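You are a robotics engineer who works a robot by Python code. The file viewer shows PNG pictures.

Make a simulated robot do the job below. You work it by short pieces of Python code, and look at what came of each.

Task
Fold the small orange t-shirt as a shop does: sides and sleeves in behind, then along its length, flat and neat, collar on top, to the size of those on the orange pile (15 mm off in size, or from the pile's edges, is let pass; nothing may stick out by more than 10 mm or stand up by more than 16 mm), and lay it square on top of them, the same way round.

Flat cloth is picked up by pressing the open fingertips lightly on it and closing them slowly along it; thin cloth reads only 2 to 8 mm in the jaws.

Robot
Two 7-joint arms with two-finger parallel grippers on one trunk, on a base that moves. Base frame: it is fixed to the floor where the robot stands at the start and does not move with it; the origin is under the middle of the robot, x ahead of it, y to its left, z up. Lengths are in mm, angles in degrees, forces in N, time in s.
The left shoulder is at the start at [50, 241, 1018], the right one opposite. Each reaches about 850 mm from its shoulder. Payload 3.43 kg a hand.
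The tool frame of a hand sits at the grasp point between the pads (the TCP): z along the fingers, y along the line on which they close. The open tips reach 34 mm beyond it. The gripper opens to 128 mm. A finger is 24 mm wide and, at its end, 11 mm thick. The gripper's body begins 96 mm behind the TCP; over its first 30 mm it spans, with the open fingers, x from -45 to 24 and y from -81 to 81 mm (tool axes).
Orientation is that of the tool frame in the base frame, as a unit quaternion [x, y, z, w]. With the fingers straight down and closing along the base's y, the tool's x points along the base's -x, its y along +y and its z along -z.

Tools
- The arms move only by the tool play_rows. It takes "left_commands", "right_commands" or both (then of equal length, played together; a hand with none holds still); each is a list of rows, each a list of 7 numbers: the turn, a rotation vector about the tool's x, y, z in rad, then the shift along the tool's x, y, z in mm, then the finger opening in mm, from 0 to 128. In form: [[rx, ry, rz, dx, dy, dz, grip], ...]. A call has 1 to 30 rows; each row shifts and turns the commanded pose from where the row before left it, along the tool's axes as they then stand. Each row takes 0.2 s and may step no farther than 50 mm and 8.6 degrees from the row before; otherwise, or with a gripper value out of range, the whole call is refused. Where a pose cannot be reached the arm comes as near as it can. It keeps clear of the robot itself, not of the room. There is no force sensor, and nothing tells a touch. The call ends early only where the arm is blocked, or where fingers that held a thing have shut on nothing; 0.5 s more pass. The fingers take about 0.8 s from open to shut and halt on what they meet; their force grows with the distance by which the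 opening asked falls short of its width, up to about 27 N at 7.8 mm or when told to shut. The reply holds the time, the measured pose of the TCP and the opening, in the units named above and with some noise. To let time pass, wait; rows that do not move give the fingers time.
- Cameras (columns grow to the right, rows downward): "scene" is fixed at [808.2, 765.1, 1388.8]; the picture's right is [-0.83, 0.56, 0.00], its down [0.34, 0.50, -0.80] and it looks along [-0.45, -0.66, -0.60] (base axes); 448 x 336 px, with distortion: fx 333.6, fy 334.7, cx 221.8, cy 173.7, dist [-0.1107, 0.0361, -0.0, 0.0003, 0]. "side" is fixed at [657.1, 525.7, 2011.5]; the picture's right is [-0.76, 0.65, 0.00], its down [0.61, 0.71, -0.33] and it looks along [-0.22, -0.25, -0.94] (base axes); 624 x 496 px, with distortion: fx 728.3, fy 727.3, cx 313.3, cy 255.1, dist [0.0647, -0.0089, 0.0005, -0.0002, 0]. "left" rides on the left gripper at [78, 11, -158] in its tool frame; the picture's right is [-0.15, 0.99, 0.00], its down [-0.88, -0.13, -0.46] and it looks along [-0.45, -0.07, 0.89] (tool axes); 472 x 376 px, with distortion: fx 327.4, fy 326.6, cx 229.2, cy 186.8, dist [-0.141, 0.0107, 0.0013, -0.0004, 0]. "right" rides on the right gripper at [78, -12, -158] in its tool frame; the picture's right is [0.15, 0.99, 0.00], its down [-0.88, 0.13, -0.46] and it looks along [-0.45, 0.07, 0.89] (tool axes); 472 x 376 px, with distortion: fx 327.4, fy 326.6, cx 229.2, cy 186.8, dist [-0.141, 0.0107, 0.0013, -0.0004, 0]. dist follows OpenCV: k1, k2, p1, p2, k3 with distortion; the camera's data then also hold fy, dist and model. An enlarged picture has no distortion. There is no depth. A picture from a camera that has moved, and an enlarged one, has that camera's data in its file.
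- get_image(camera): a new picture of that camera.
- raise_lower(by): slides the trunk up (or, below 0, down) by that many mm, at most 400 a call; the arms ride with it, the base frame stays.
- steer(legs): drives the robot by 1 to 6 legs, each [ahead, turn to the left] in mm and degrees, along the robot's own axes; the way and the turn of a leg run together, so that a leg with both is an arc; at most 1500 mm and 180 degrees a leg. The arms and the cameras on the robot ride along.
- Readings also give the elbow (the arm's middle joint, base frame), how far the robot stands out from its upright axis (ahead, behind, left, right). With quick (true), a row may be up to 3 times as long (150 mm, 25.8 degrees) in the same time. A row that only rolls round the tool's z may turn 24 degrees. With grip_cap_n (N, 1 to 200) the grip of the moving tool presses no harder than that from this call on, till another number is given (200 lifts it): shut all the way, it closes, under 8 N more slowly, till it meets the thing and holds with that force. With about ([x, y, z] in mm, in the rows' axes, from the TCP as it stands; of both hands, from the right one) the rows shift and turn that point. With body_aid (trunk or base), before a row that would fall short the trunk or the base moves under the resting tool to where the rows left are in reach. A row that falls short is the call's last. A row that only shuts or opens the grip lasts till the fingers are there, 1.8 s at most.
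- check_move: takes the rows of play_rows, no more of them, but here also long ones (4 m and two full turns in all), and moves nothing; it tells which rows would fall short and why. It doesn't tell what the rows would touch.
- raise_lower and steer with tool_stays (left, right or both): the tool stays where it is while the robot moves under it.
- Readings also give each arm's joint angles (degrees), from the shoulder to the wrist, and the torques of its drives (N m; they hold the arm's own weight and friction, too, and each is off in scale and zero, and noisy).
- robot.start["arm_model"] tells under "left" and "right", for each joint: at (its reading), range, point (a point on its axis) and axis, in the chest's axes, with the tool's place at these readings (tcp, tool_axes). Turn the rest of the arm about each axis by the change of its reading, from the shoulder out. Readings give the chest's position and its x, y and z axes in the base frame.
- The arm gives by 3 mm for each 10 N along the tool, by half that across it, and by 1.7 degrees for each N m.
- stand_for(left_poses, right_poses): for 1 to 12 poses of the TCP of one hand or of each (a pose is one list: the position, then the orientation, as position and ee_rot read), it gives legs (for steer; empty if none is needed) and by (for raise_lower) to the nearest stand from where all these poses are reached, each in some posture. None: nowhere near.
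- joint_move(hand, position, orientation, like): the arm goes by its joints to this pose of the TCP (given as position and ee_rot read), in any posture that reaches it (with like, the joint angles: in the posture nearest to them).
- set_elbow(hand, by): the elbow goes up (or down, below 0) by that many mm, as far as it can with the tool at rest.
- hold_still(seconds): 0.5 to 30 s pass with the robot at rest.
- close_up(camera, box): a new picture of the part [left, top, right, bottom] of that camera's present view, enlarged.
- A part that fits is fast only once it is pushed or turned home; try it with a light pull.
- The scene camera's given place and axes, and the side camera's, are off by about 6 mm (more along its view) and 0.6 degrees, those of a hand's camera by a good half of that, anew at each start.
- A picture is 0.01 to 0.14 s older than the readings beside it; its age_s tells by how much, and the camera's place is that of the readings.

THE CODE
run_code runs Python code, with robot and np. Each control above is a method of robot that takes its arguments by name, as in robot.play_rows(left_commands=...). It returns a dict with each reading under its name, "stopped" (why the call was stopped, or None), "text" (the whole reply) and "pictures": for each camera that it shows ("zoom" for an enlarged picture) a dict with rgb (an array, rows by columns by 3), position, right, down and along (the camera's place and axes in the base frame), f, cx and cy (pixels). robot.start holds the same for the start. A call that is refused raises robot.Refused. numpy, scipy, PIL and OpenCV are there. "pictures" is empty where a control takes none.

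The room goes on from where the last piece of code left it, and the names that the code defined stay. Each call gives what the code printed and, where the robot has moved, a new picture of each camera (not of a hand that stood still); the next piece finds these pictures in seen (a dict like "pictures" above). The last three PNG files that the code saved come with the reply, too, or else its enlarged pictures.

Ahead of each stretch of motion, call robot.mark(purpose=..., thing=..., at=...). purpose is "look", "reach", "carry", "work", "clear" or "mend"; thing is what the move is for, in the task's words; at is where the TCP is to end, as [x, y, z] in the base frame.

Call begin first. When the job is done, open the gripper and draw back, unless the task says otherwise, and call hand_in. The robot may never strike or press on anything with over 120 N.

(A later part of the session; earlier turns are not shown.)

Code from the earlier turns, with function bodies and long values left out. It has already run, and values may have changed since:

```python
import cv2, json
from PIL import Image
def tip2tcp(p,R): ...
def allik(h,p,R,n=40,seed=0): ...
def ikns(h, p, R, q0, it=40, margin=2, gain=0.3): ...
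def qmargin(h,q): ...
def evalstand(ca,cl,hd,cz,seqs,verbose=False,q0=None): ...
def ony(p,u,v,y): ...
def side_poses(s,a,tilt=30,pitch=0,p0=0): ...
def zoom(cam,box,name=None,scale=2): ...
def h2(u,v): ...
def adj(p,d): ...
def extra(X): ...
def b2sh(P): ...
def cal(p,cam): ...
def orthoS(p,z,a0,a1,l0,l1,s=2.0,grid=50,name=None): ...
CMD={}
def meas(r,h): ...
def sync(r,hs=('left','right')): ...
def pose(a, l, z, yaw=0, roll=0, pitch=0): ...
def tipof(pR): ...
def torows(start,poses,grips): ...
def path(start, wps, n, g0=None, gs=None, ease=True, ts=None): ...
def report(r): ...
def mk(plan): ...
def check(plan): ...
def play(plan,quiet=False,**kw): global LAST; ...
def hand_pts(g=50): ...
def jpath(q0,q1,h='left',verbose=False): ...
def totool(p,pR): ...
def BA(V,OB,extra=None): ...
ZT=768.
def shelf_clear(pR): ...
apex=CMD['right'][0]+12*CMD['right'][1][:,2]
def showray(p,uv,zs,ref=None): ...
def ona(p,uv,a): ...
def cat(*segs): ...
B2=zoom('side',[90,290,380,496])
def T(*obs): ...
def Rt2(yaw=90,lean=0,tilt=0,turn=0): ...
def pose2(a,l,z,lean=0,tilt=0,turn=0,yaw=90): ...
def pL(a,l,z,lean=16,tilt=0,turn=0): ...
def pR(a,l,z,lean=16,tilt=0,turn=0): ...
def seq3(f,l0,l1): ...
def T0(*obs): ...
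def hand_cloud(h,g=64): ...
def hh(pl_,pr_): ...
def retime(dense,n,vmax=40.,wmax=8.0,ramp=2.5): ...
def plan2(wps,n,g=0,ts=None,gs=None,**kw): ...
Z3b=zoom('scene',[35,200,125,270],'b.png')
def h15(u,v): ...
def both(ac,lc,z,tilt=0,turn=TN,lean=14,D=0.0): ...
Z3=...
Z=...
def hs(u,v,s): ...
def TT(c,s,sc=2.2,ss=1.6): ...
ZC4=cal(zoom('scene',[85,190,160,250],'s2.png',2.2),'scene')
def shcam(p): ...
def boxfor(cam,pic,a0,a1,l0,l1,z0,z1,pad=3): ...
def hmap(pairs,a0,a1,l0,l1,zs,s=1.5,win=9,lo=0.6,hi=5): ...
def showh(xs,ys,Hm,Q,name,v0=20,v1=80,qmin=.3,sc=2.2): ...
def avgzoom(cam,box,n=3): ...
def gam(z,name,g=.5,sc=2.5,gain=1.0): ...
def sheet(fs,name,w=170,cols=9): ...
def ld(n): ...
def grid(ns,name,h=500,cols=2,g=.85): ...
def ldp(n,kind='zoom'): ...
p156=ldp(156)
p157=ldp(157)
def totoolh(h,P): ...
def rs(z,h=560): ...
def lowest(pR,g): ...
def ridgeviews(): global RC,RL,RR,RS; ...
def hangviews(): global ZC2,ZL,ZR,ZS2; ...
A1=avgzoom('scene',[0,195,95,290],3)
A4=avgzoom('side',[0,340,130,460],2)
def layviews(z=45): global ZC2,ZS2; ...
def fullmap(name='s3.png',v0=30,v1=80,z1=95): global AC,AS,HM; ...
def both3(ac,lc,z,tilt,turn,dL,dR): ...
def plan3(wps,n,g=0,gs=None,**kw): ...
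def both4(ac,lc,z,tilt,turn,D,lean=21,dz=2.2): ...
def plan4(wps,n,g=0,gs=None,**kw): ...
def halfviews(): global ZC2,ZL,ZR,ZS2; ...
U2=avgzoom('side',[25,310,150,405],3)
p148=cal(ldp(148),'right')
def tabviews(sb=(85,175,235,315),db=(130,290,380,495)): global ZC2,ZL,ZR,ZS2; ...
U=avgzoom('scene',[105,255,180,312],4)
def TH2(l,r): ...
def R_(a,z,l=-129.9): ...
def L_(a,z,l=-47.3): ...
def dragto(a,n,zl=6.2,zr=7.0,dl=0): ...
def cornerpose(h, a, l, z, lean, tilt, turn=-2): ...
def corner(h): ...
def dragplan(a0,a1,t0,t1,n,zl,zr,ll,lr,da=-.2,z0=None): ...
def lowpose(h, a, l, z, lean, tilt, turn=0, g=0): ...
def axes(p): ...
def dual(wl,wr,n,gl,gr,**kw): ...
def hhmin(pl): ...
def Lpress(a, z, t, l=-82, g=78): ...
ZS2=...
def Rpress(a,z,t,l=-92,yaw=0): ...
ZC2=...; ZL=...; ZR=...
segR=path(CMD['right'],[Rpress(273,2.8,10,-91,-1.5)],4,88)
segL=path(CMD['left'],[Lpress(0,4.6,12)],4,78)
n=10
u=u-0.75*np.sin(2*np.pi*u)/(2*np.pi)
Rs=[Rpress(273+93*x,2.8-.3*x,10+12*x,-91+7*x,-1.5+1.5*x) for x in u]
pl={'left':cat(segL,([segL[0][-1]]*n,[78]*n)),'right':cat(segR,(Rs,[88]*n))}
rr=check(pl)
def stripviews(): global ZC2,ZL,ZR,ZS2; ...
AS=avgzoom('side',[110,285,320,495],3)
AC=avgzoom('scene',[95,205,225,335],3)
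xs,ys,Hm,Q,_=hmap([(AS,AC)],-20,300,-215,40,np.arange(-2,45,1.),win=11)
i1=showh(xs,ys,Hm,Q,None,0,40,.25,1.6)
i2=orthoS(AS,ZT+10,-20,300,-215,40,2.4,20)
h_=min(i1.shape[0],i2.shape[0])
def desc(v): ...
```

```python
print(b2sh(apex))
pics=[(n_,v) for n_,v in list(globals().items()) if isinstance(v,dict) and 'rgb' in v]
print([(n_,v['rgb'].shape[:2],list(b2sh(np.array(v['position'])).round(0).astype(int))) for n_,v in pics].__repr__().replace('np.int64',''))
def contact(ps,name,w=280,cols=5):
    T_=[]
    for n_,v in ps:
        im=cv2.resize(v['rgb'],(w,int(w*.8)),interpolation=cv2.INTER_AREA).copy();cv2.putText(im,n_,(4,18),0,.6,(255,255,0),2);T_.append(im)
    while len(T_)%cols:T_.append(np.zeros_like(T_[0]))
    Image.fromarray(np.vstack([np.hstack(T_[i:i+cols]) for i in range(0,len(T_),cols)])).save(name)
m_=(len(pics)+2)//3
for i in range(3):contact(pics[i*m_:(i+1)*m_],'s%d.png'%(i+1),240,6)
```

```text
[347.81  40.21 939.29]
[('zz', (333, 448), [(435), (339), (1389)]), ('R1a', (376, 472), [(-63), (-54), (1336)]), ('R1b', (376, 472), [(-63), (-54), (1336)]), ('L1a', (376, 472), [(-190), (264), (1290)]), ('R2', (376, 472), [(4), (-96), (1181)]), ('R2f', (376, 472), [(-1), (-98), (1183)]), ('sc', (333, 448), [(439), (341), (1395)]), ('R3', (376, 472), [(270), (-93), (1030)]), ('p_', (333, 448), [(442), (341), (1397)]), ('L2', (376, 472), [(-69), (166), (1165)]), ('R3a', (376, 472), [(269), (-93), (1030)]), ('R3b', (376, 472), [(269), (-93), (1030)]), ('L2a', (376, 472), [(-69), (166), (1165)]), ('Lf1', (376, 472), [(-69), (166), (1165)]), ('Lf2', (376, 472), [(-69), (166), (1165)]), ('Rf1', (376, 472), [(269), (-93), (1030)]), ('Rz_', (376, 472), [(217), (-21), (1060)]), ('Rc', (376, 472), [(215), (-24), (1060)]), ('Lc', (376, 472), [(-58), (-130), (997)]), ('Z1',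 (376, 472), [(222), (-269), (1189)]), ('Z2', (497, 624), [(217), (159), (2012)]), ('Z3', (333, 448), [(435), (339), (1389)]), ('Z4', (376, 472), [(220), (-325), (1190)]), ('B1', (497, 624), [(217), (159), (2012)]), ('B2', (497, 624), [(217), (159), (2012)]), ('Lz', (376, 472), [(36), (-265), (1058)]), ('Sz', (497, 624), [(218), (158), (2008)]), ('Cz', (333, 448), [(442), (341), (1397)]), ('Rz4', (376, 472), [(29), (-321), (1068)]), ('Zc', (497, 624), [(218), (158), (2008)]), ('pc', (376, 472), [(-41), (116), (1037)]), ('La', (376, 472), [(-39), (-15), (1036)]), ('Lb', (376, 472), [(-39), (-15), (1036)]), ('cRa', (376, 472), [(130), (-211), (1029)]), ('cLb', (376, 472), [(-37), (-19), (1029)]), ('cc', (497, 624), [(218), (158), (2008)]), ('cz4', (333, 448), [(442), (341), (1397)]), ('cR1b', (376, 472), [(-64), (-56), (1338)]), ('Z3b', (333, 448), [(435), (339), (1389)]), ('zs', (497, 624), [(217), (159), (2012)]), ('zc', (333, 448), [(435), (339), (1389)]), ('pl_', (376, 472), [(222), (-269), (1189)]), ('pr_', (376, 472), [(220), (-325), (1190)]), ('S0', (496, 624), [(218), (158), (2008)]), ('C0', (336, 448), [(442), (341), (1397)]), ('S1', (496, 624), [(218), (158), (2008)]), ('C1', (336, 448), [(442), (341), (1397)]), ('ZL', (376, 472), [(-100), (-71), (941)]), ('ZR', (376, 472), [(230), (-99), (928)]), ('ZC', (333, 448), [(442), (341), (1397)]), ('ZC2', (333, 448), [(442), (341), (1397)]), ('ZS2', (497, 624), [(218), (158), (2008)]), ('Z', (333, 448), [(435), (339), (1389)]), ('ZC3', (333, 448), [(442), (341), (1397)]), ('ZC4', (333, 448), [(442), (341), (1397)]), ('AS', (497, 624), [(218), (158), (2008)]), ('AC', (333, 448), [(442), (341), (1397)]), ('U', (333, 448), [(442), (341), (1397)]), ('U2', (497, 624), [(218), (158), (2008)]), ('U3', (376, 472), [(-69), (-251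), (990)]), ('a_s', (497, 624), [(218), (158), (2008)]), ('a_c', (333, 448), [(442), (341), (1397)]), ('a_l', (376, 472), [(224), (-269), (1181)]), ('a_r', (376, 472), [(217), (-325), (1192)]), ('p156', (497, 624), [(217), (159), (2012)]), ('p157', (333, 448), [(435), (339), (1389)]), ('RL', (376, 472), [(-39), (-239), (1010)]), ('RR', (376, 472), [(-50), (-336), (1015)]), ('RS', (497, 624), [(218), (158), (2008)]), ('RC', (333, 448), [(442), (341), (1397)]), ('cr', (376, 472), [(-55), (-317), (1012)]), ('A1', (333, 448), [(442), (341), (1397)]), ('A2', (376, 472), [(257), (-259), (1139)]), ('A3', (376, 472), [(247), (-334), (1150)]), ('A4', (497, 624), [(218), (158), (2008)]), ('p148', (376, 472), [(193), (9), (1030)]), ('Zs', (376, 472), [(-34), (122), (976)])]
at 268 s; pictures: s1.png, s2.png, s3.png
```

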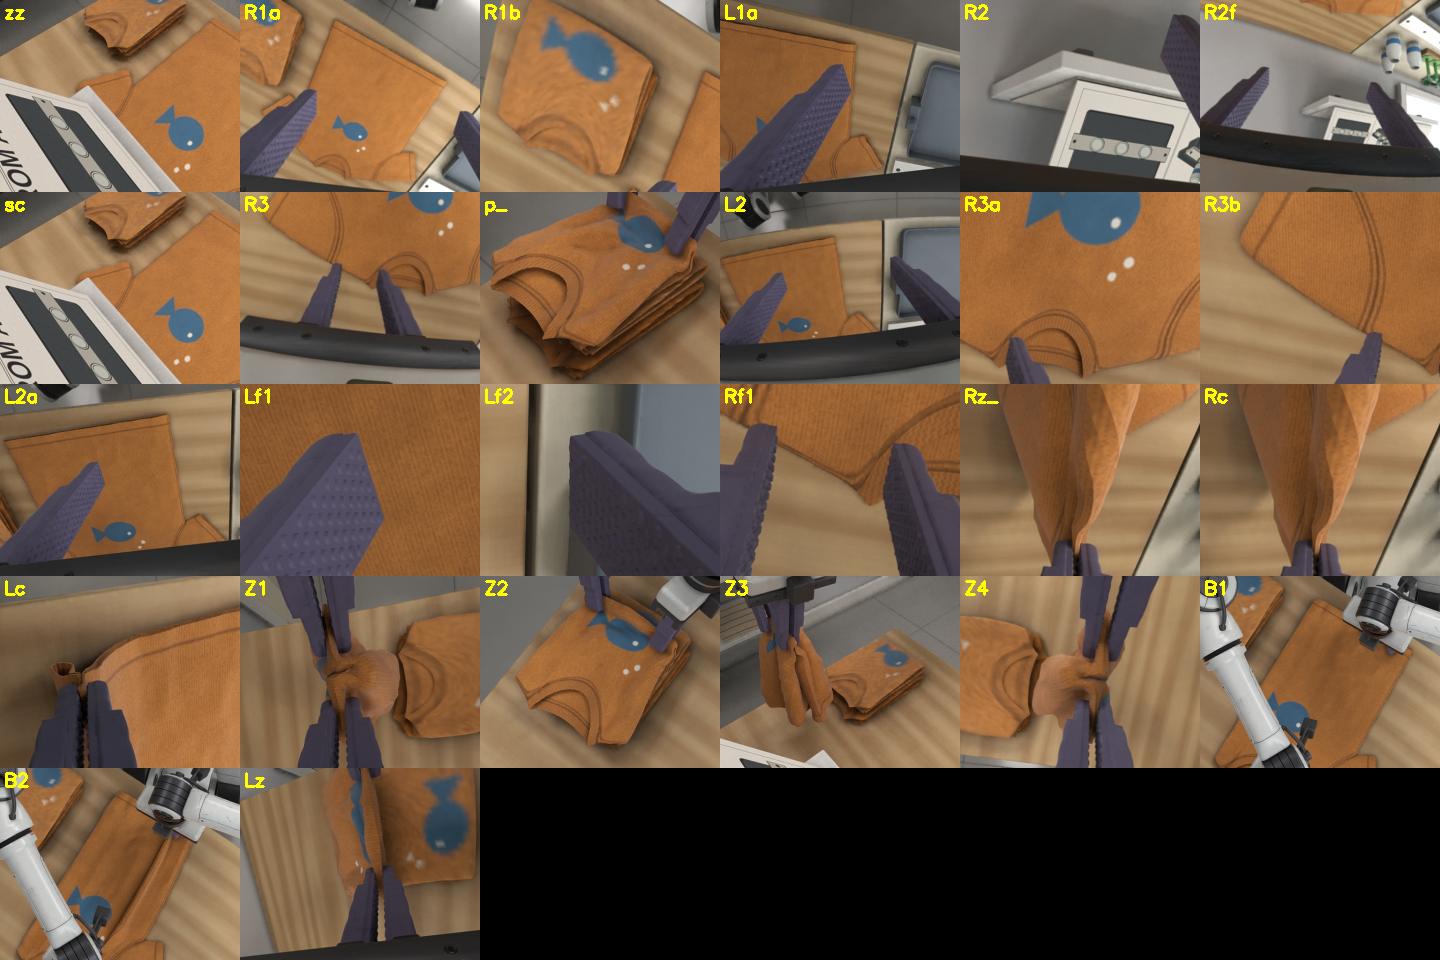

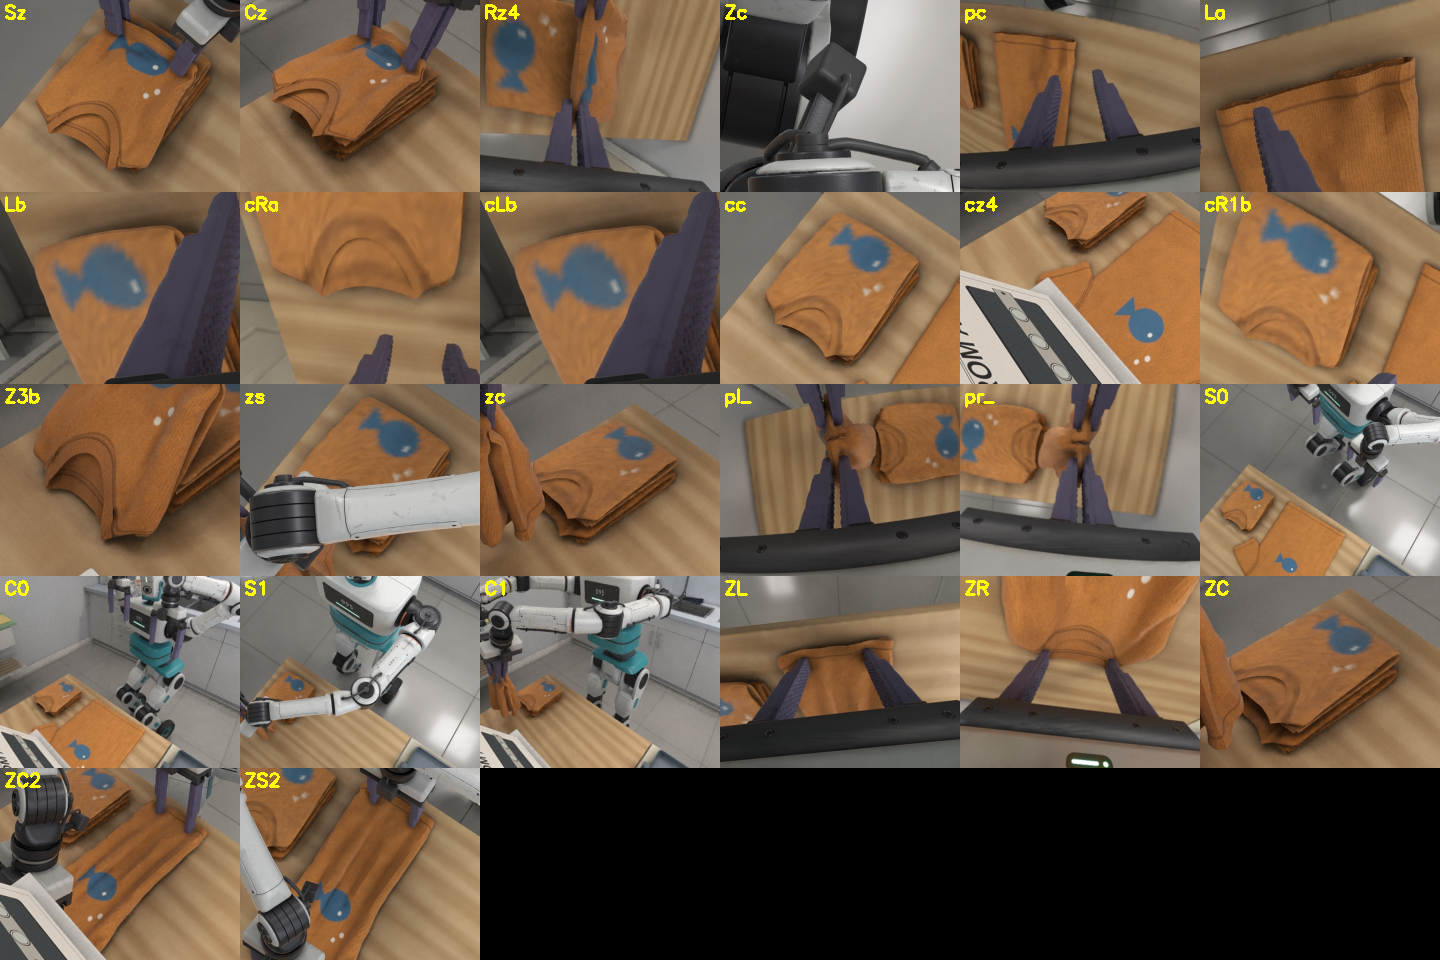

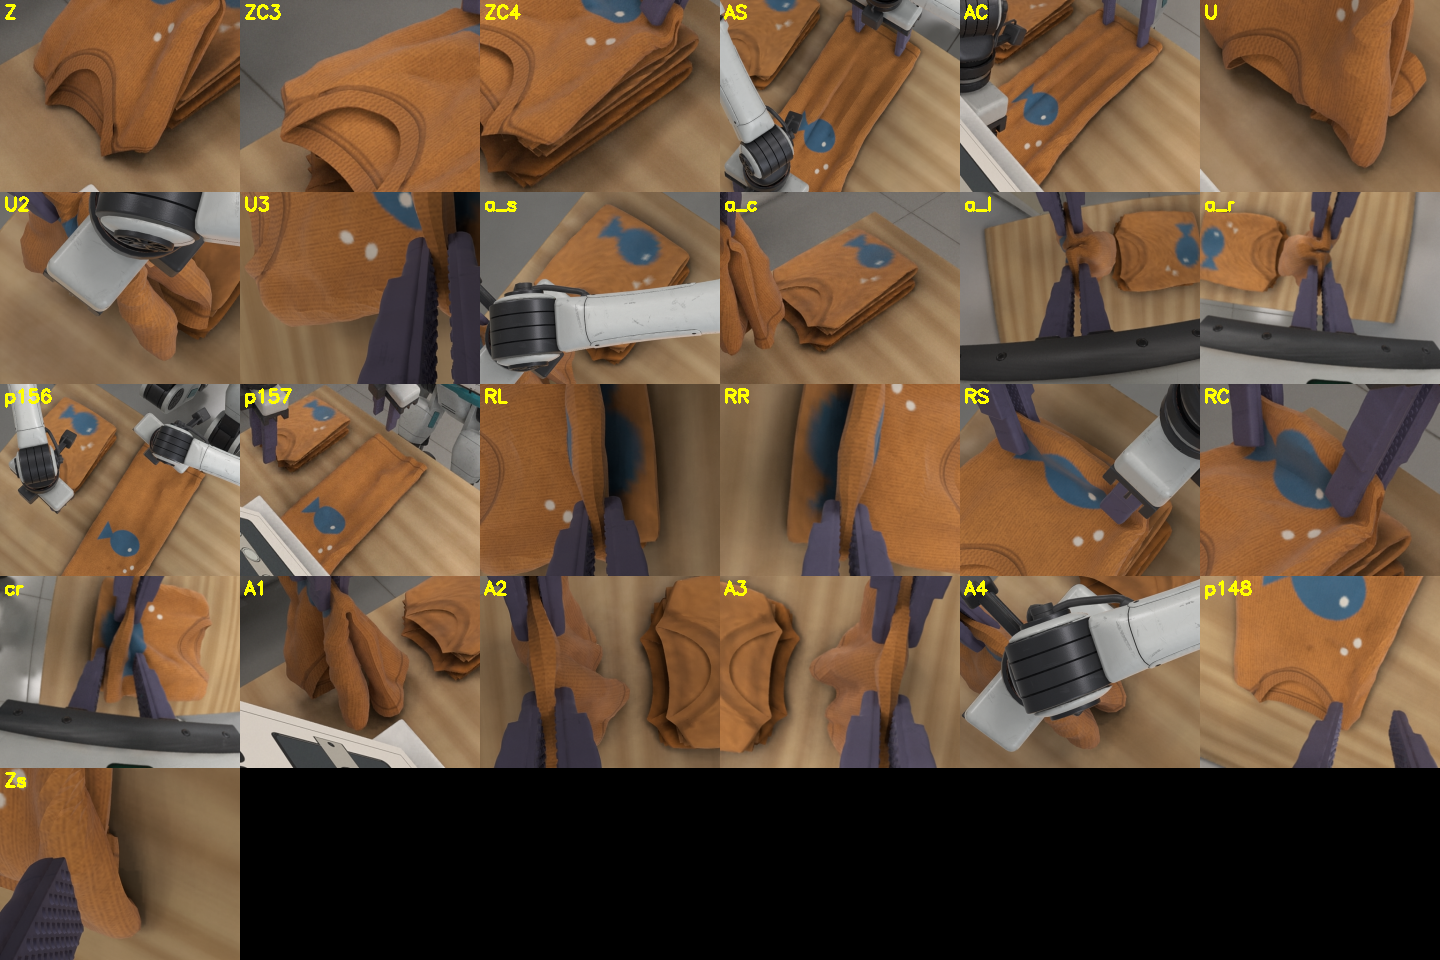

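```python
def big(v,w=700,g=.7):
    im=(255*(v['rgb']/255.)**g).clip(0,255).astype(np.uint8);return cv2.resize(im,(w,int(w*.76)),interpolation=cv2.INTER_CUBIC)
Image.fromarray(np.vstack([np.hstack([big(A1),big(U)]),np.hstack([big(U2),big(Z3)])])).save('s1.png')
Image.fromarray(np.vstack([np.hstack([big(Z),big(ZC4)]),np.hstack([big(Z3b),big(A4)])])).save('s2.png')
Image.fromarray(np.vstack([np.hstack([big(B2),big(p156)]),np.hstack([big(p157),big(p148)])])).save('s3.png')
```

```text
at 268 s; pictures: s1.png, s2.png, s3.png
```

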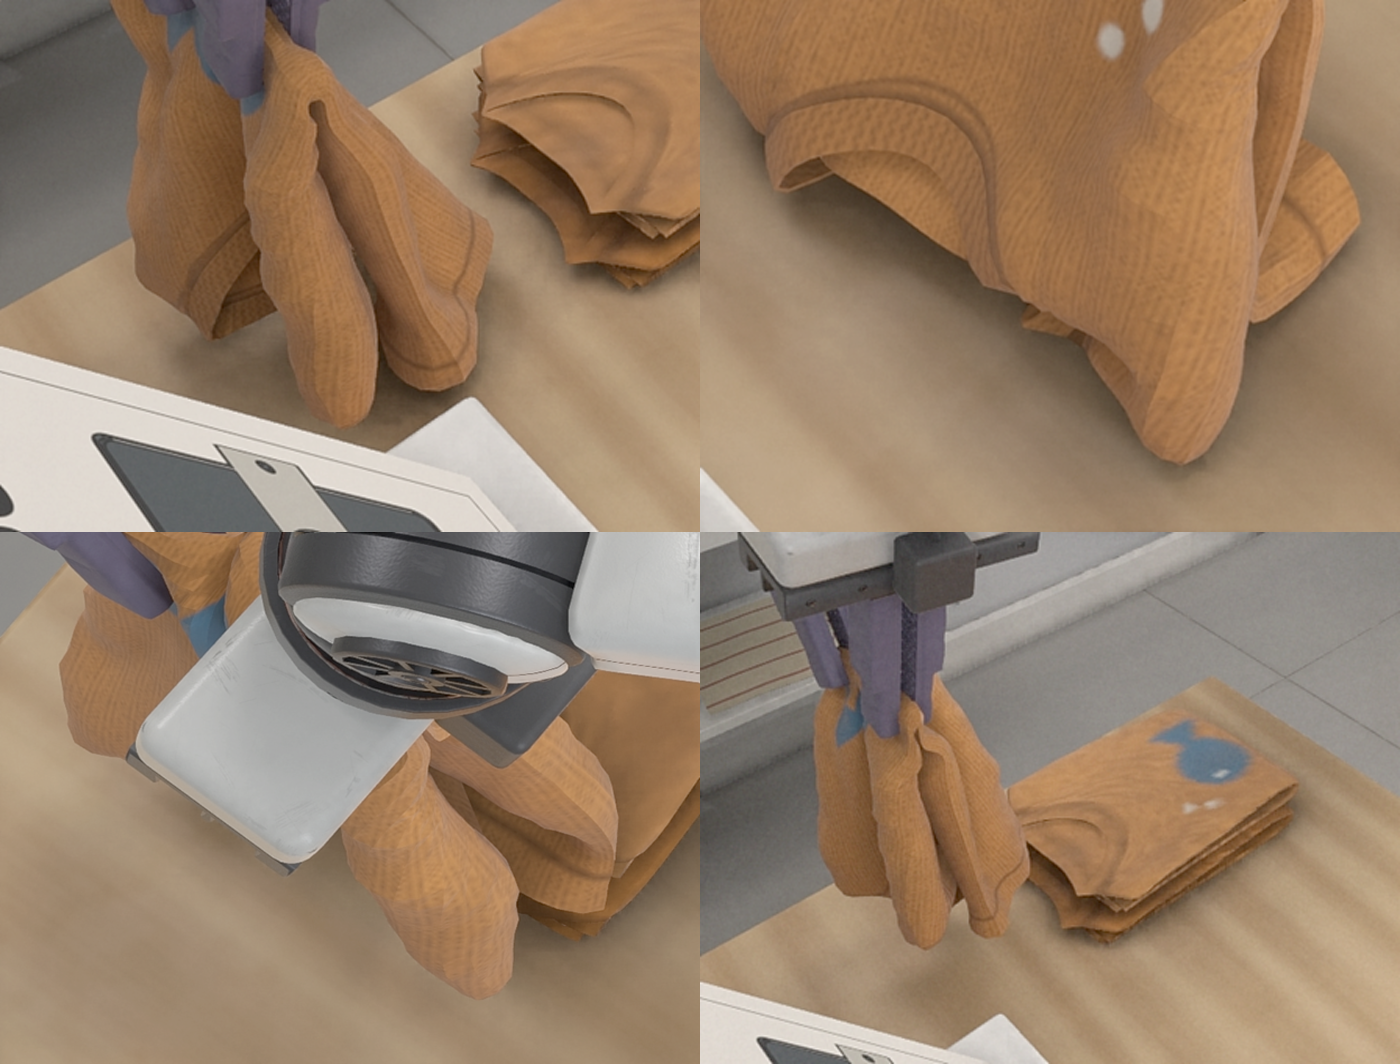

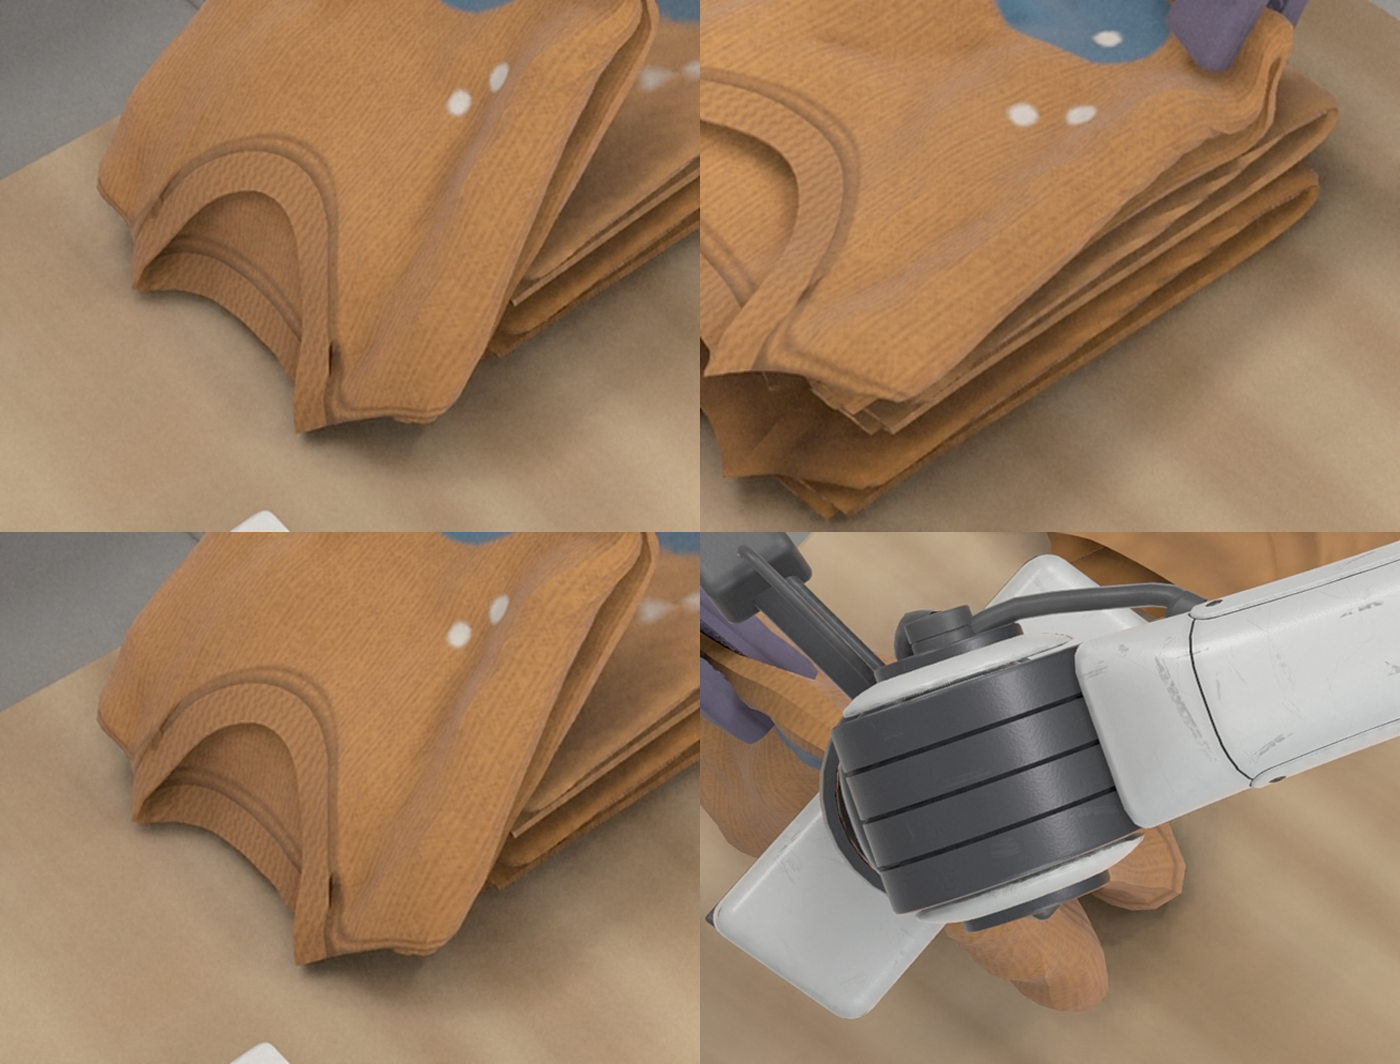

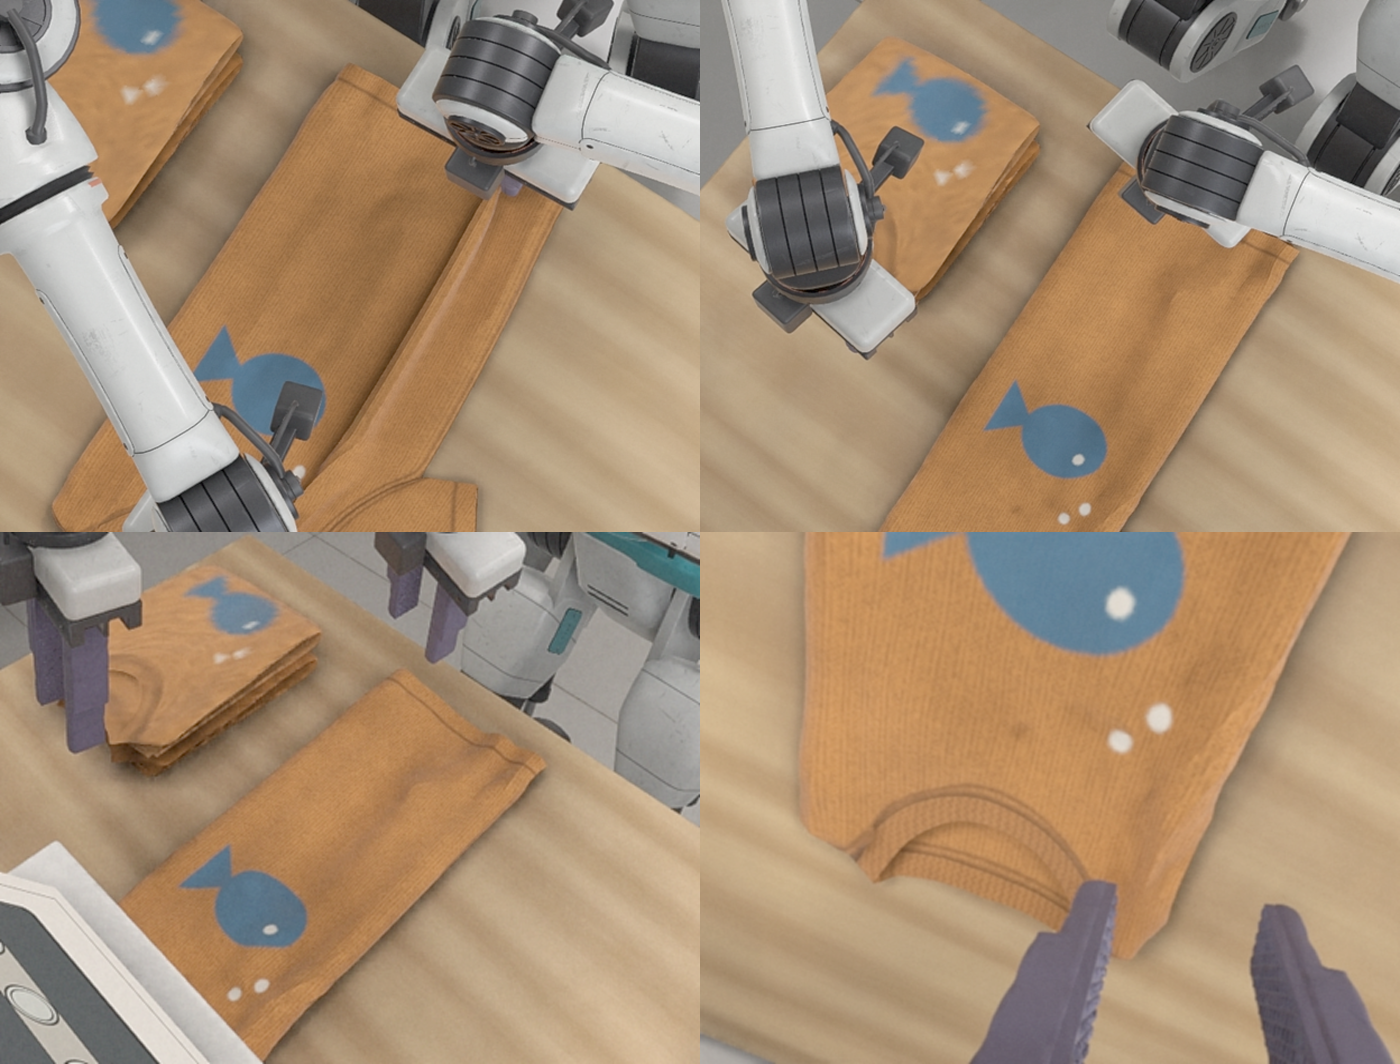

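```python
pl=dual([pose2(12,-81,22,0,11,0,0),pose2(16,-66,46,0,7,0,0)],[pose2(374,-84,24,0,22,0,0),pose2(360,-68,52,0,20,0,0)],6,[78,66],[88,74])
rr=check(pl)
robot.mark(purpose='mend',thing='small orange t-shirt',at=[float(x) for x in pl['right'][0][-1][0]])
play(pl)
VR1=avgzoom('right',[150,0,472,256],3);VL1=avgzoom('left',[130,20,450,275],3)
AS=avgzoom('side',[110,285,320,495],3);AC=avgzoom('scene',[95,205,225,335],3)
gam(VR1,'s1.png',.85,2,1.1);gam(VL1,'s2.png',.85,2,1.1)
xs,ys,Hm,Q,_=hmap([(AS,AC)],-20,330,-215,40,np.arange(-2,45,1.),win=9)
i1=showh(xs,ys,Hm,Q,None,0,40,.25,1.6);i2=orthoS(AS,ZT+10,-20,330,-215,40,2.4,20)
h_=min(i1.shape[0],i2.shape[0]);Image.fromarray(np.hstack([i1[:h_],i2[:h_]])).save('s3.png')
```

```text
left_commands 6 max step 12.9 1.5
right_commands 6 max step 15.3 0.8
every row is in reach
left tip [ 15.9 -66.   44.9] err [ 0.2 -0.1 -1. ] rot [ 0.1  0.4 -0.2] gap 65.9 q [  71.   11.  -96.  112. -118.   88.  -94.] tq [10.23, -1.49, 9.05, 2.54, -0.13, 0.09, 0.01]
right tip [359.5 -69.9  50.2] err [-0.5 -1.8 -1.8] rot [-0.1 -0.2  0.3] gap 75.0 q [  93.   10. -125.   60.  -91.   54. -107.] tq [16.77, -0.56, 4.42, -2.82, -0.23, 0.05, 0.02]
clock 269.2 stopped None chest [257.6, 83.8, 1199.9] [256.7, 82.7, 35.1]
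at 269 s; pictures: scene, right, left, side, s1.png, s2.png, s3.png
```

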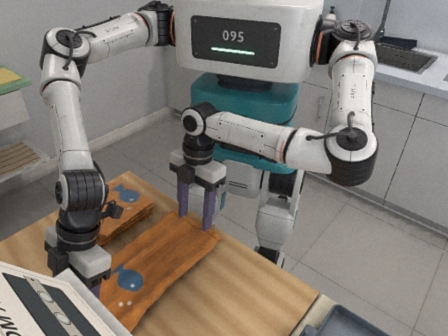

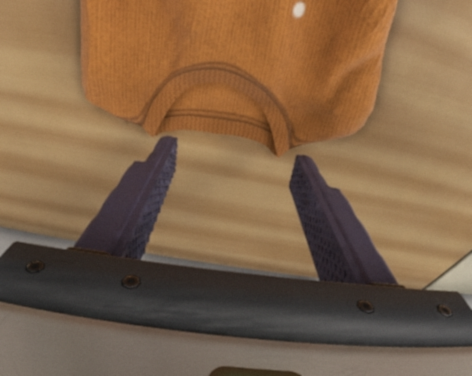

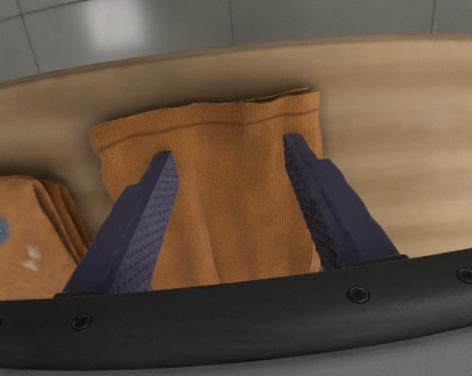

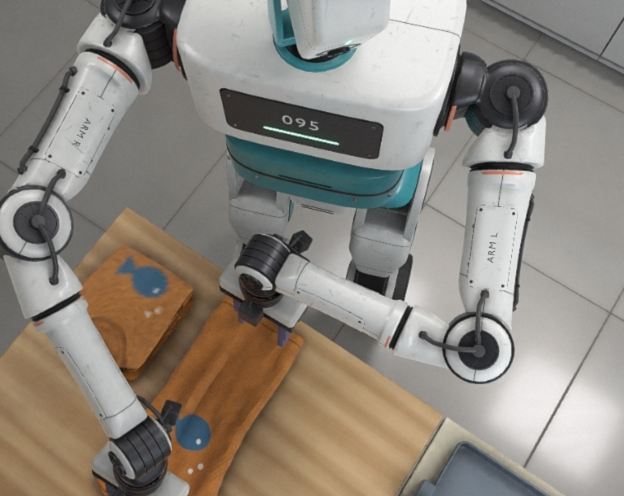

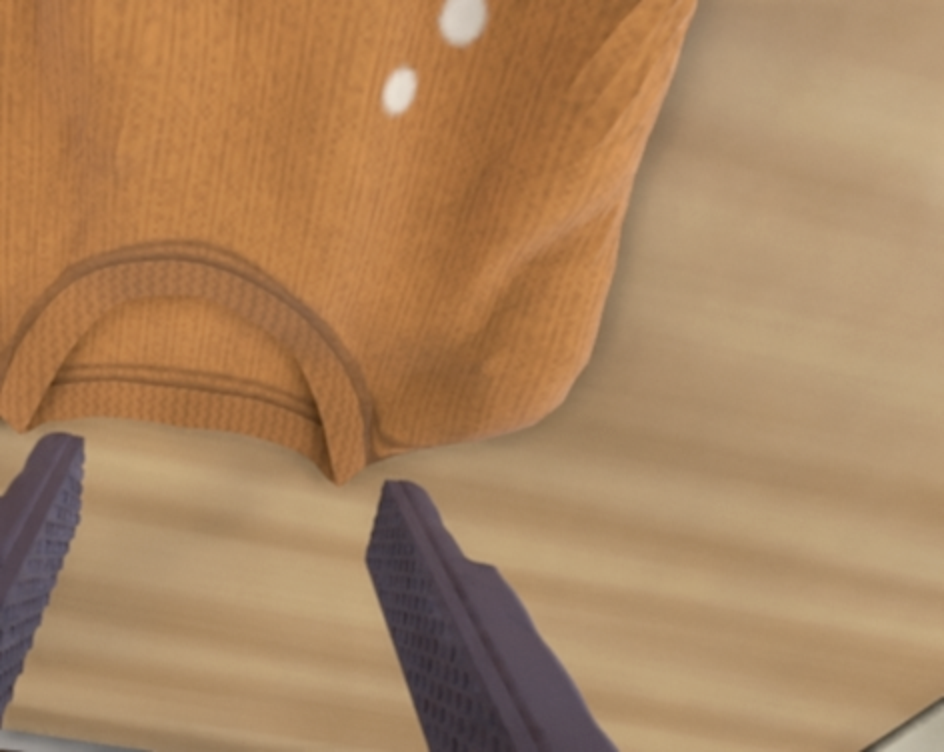

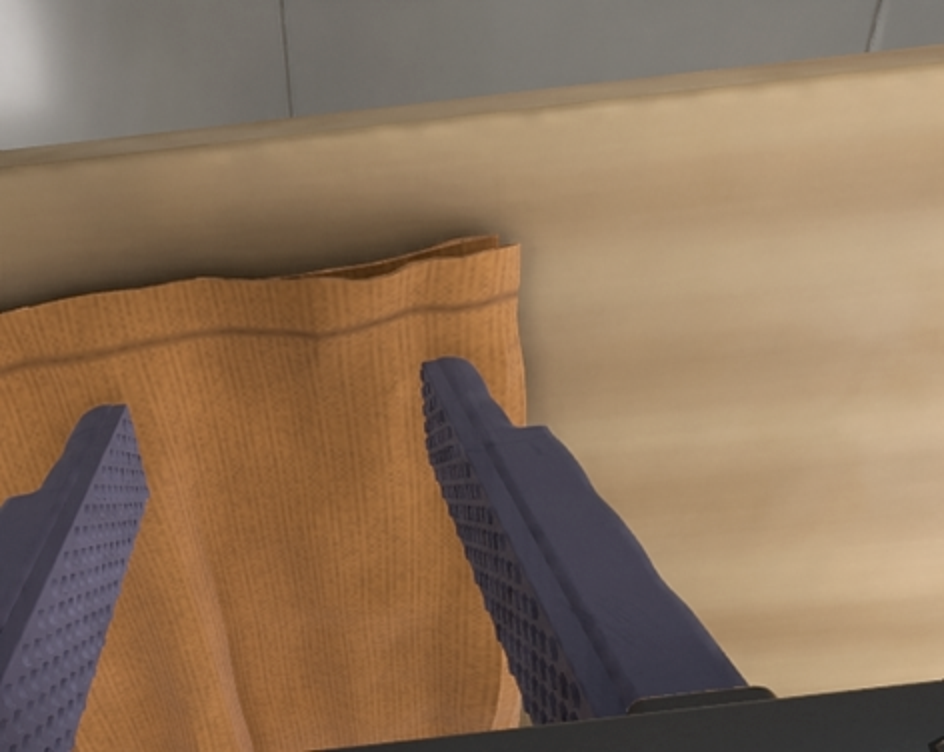

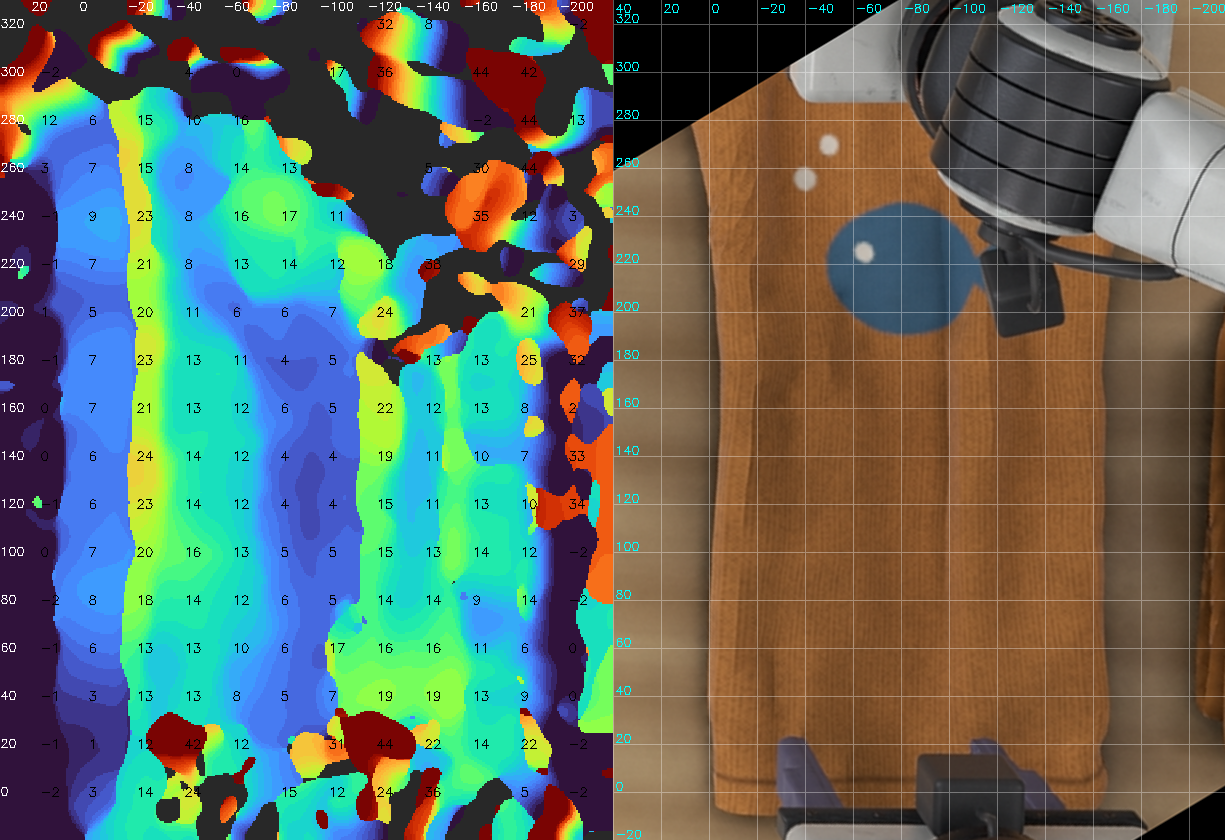

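```python
pl=dual([pose2(19,-18,44,0,3,0,0)],[pose2(340,-8,58,0,20,0,0)],6,[42],[46])
rr=check(pl);print(min(shelf_clear(p) for p in pl['right'][0]))
if 'every row is in reach' in rr['text']:
    robot.mark(purpose='mend',thing='small orange t-shirt',at=[float(x) for x in pl['right'][0][-1][0]])
    play(pl)
    VR2=avgzoom('right',[70,0,330,207],3);VL2=avgzoom('left',[90,40,390,279],3)
    gam(VR2,'s1.png',.85,2,1.1);gam(VL2,'s2.png',.85,2,1.1)
    xs,ys,Hm,Q,_=hmap([(VR1,VR2)],250,390,-80,40,np.arange(-4,40,.5),s=2.5,win=7,lo=.4,hi=3)
    i1=showh(xs,ys,Hm,Q,None,0,35,.25,2.0);i2=orthoS(VR2,ZT+12,250,390,-80,40,5,20)
    h_=min(i1.shape[0],i2.shape[0]);Image.fromarray(np.hstack([i1[:h_],i2[:h_]])).save('s3.png')
```

```text
left_commands 6 max step 13.9 1.2
right_commands 6 max step 18.3 0.0
every row is in reach
70.4774663907749
left tip [ 18.4 -18.2  42.6] err [-0.3 -0.2 -1.4] rot [ 0.1  0.4 -0.3] gap 43.0 q [  72.   19.  -95.  112. -113.   86. -102.] tq [10.88, -1.14, 8.96, 2.66, -0.12, 0.09, 0.07]
right tip [339.2  -9.3  56.2] err [-0.7 -1.4 -1.7] rot [0.2 0.2 0.3] gap 46.9 q [  91.    1. -122.   53.  -89.   58. -106.] tq [17.71, 0.14, 3.94, -2.45, -0.31, -0.06, 0.05]
clock 270.8 stopped None chest [257.5, 83.8, 1199.9] [256.7, 82.7, 35.1]
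at 271 s; pictures: scene, right, left, side, s1.png, s2.png, s3.png
```

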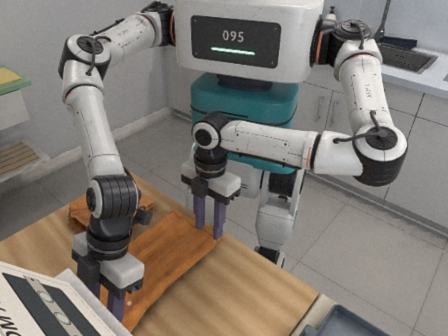

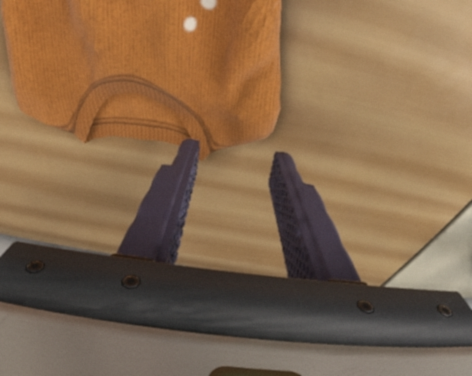

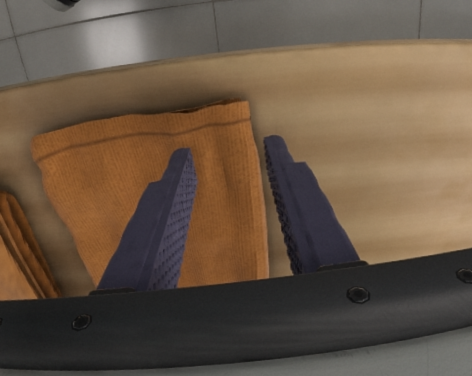

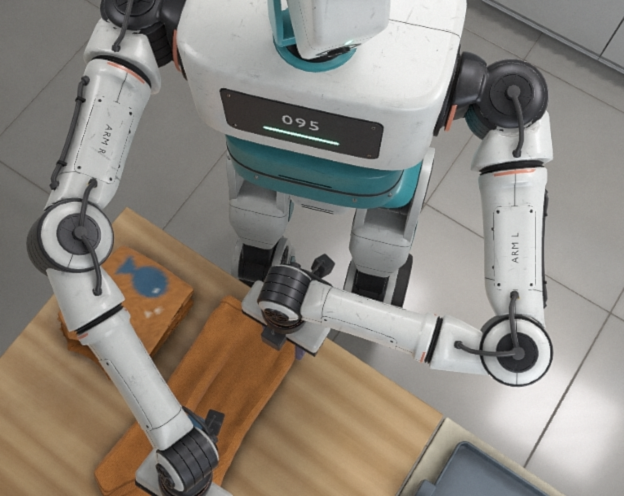

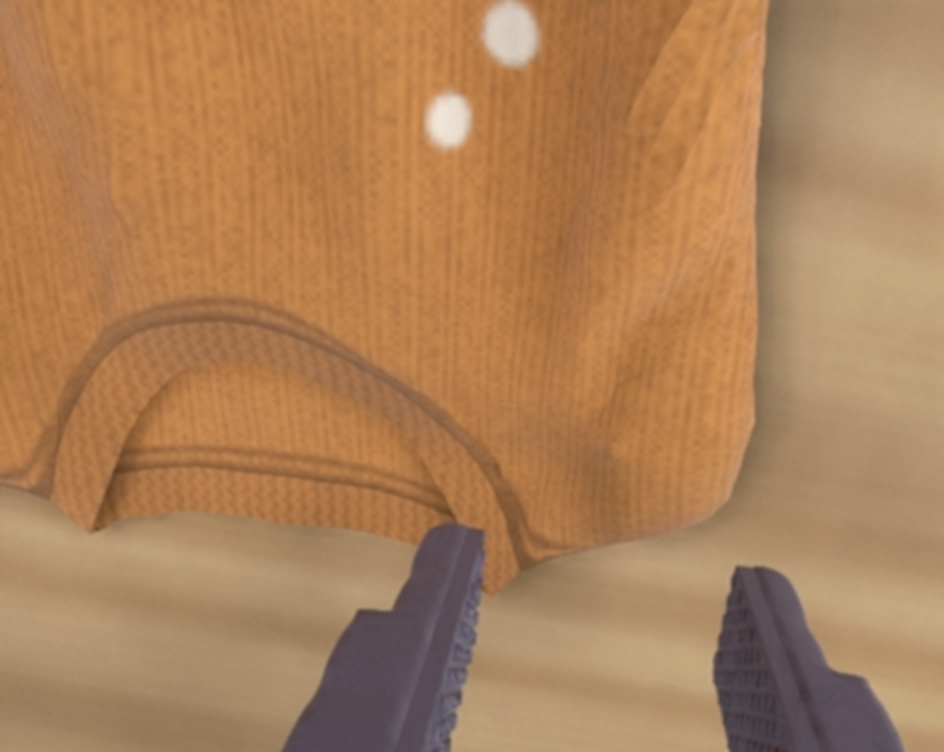

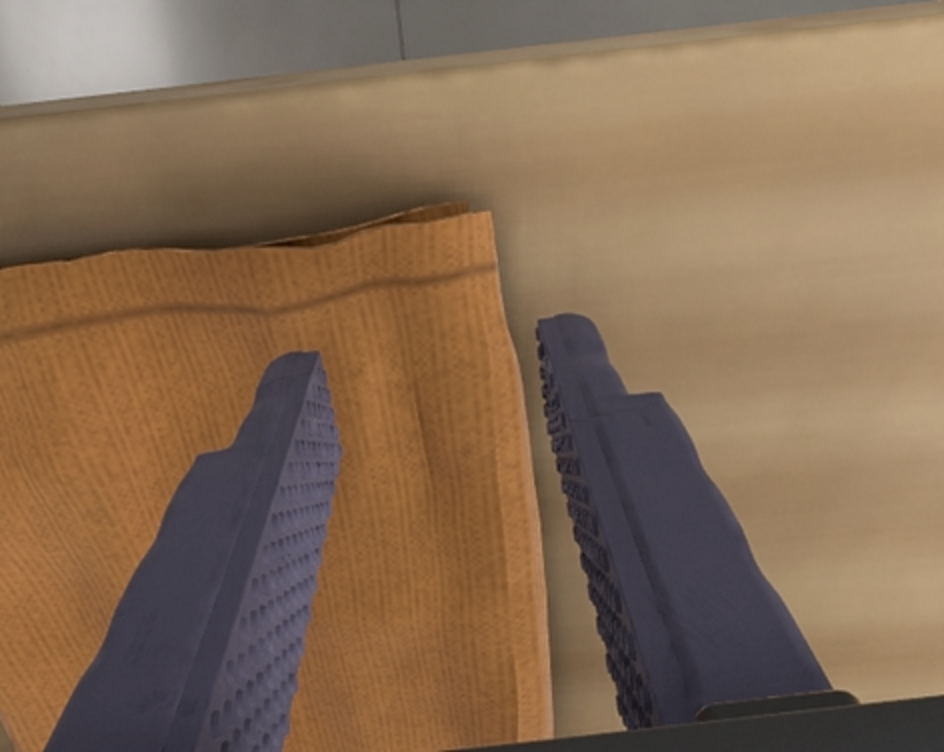

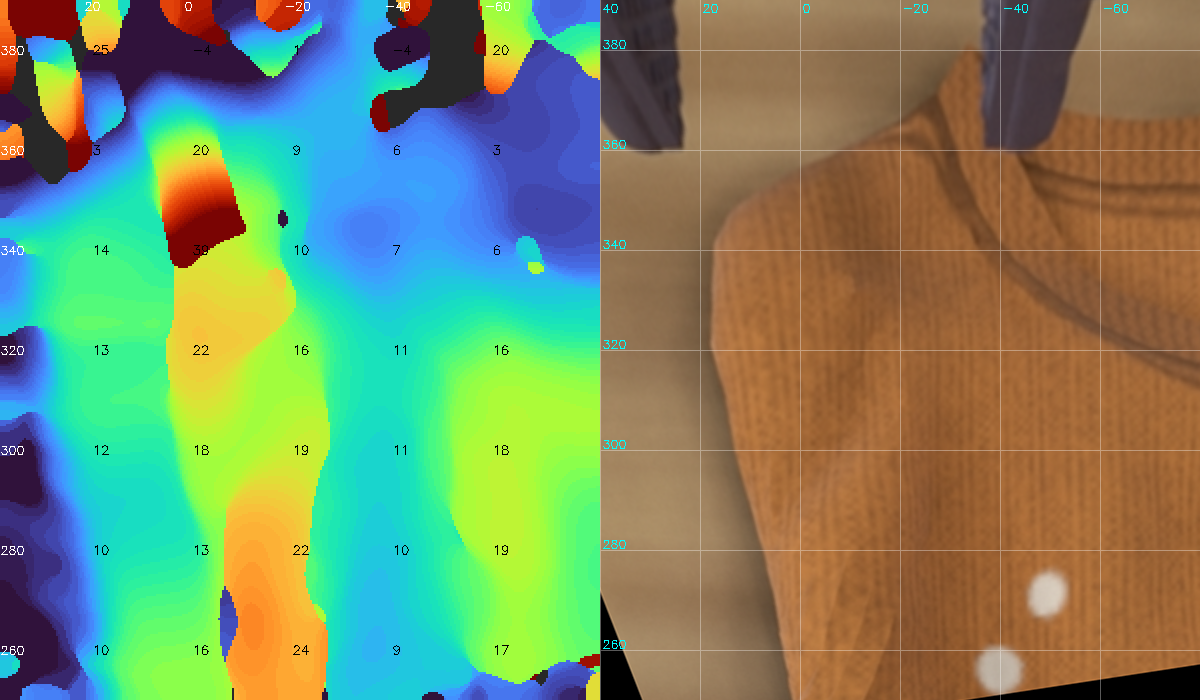

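```python
def edgepose(a,l,z,lean,tilt,g,yaw=0):
    p=pose2(a,l,0,lean,tilt,0,yaw);return pose2(a,l,z-lowest(p,g)[2],lean,tilt,0,yaw)
RT=15
Rp=edgepose(335,-33+28+1.3,5.2,5,RT,56);Lp=edgepose(10,-16.5,2.6,-5,2,33)
print(tipof(Rp),lowest(Rp,56),tipof(Lp),lowest(Lp,33))
pl=dual([edgepose(11,-16.5,20,-4,2,33),Lp],[edgepose(336,-4,26,4,RT+1,56),Rp],7,[33,33],[56,56])
rr=check(pl);print(min(shelf_clear(p) for p in pl['right'][0]))
def gripviews():
    global ZL,ZR
    ZL=cal(zoom('left',[130,50,340,217]),'left');ZR=cal(zoom('right',[130,40,340,207]),'right')
    gam(ZL,'s1.png',.8,1.8,1.1);gam(ZR,'s2.png',.85,1.8,1.1)
if 'every row is in reach' in rr['text']:
    robot.mark(purpose='mend',thing='small orange t-shirt',at=[float(x) for x in pl['right'][0][-1][0]])
    play(pl);gripviews()
```

```text
[335.   -3.7  11.6] [324.3 -42.6   5.2] [ 10.  -16.5   5.4] [-1.9 10.9  2.6]
left_commands 7 max step 10.7 1.7
right_commands 7 max step 11.6 2.4
every row is in reach
71.06010928563946
left tip [  9.5 -16.3   4.4] err [-0.2  0.1 -0.9] rot [ 0.1  0.5 -0.2] gap 34.2 q [  67.   23.  -96.  112. -116.   79. -106.] tq [9.63, 0.31, 8.0, 3.06, -0.02, -0.08, 0.04]
right tip [334.4  -4.8  10.8] err [-0.7 -1.  -0.8] rot [-0.2 -0.2  0.1] gap 56.0 q [  84.    1. -119.   46.  -86.   54. -115.] tq [15.85, -1.34, 3.52, -2.28, -0.08, -0.09, 0.06]
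clock 272.6 stopped None chest [257.3, 83.7, 1200.0] [256.7, 82.7, 35.1]
at 273 s; pictures: scene, right, left, side, s1.png, s2.png
```

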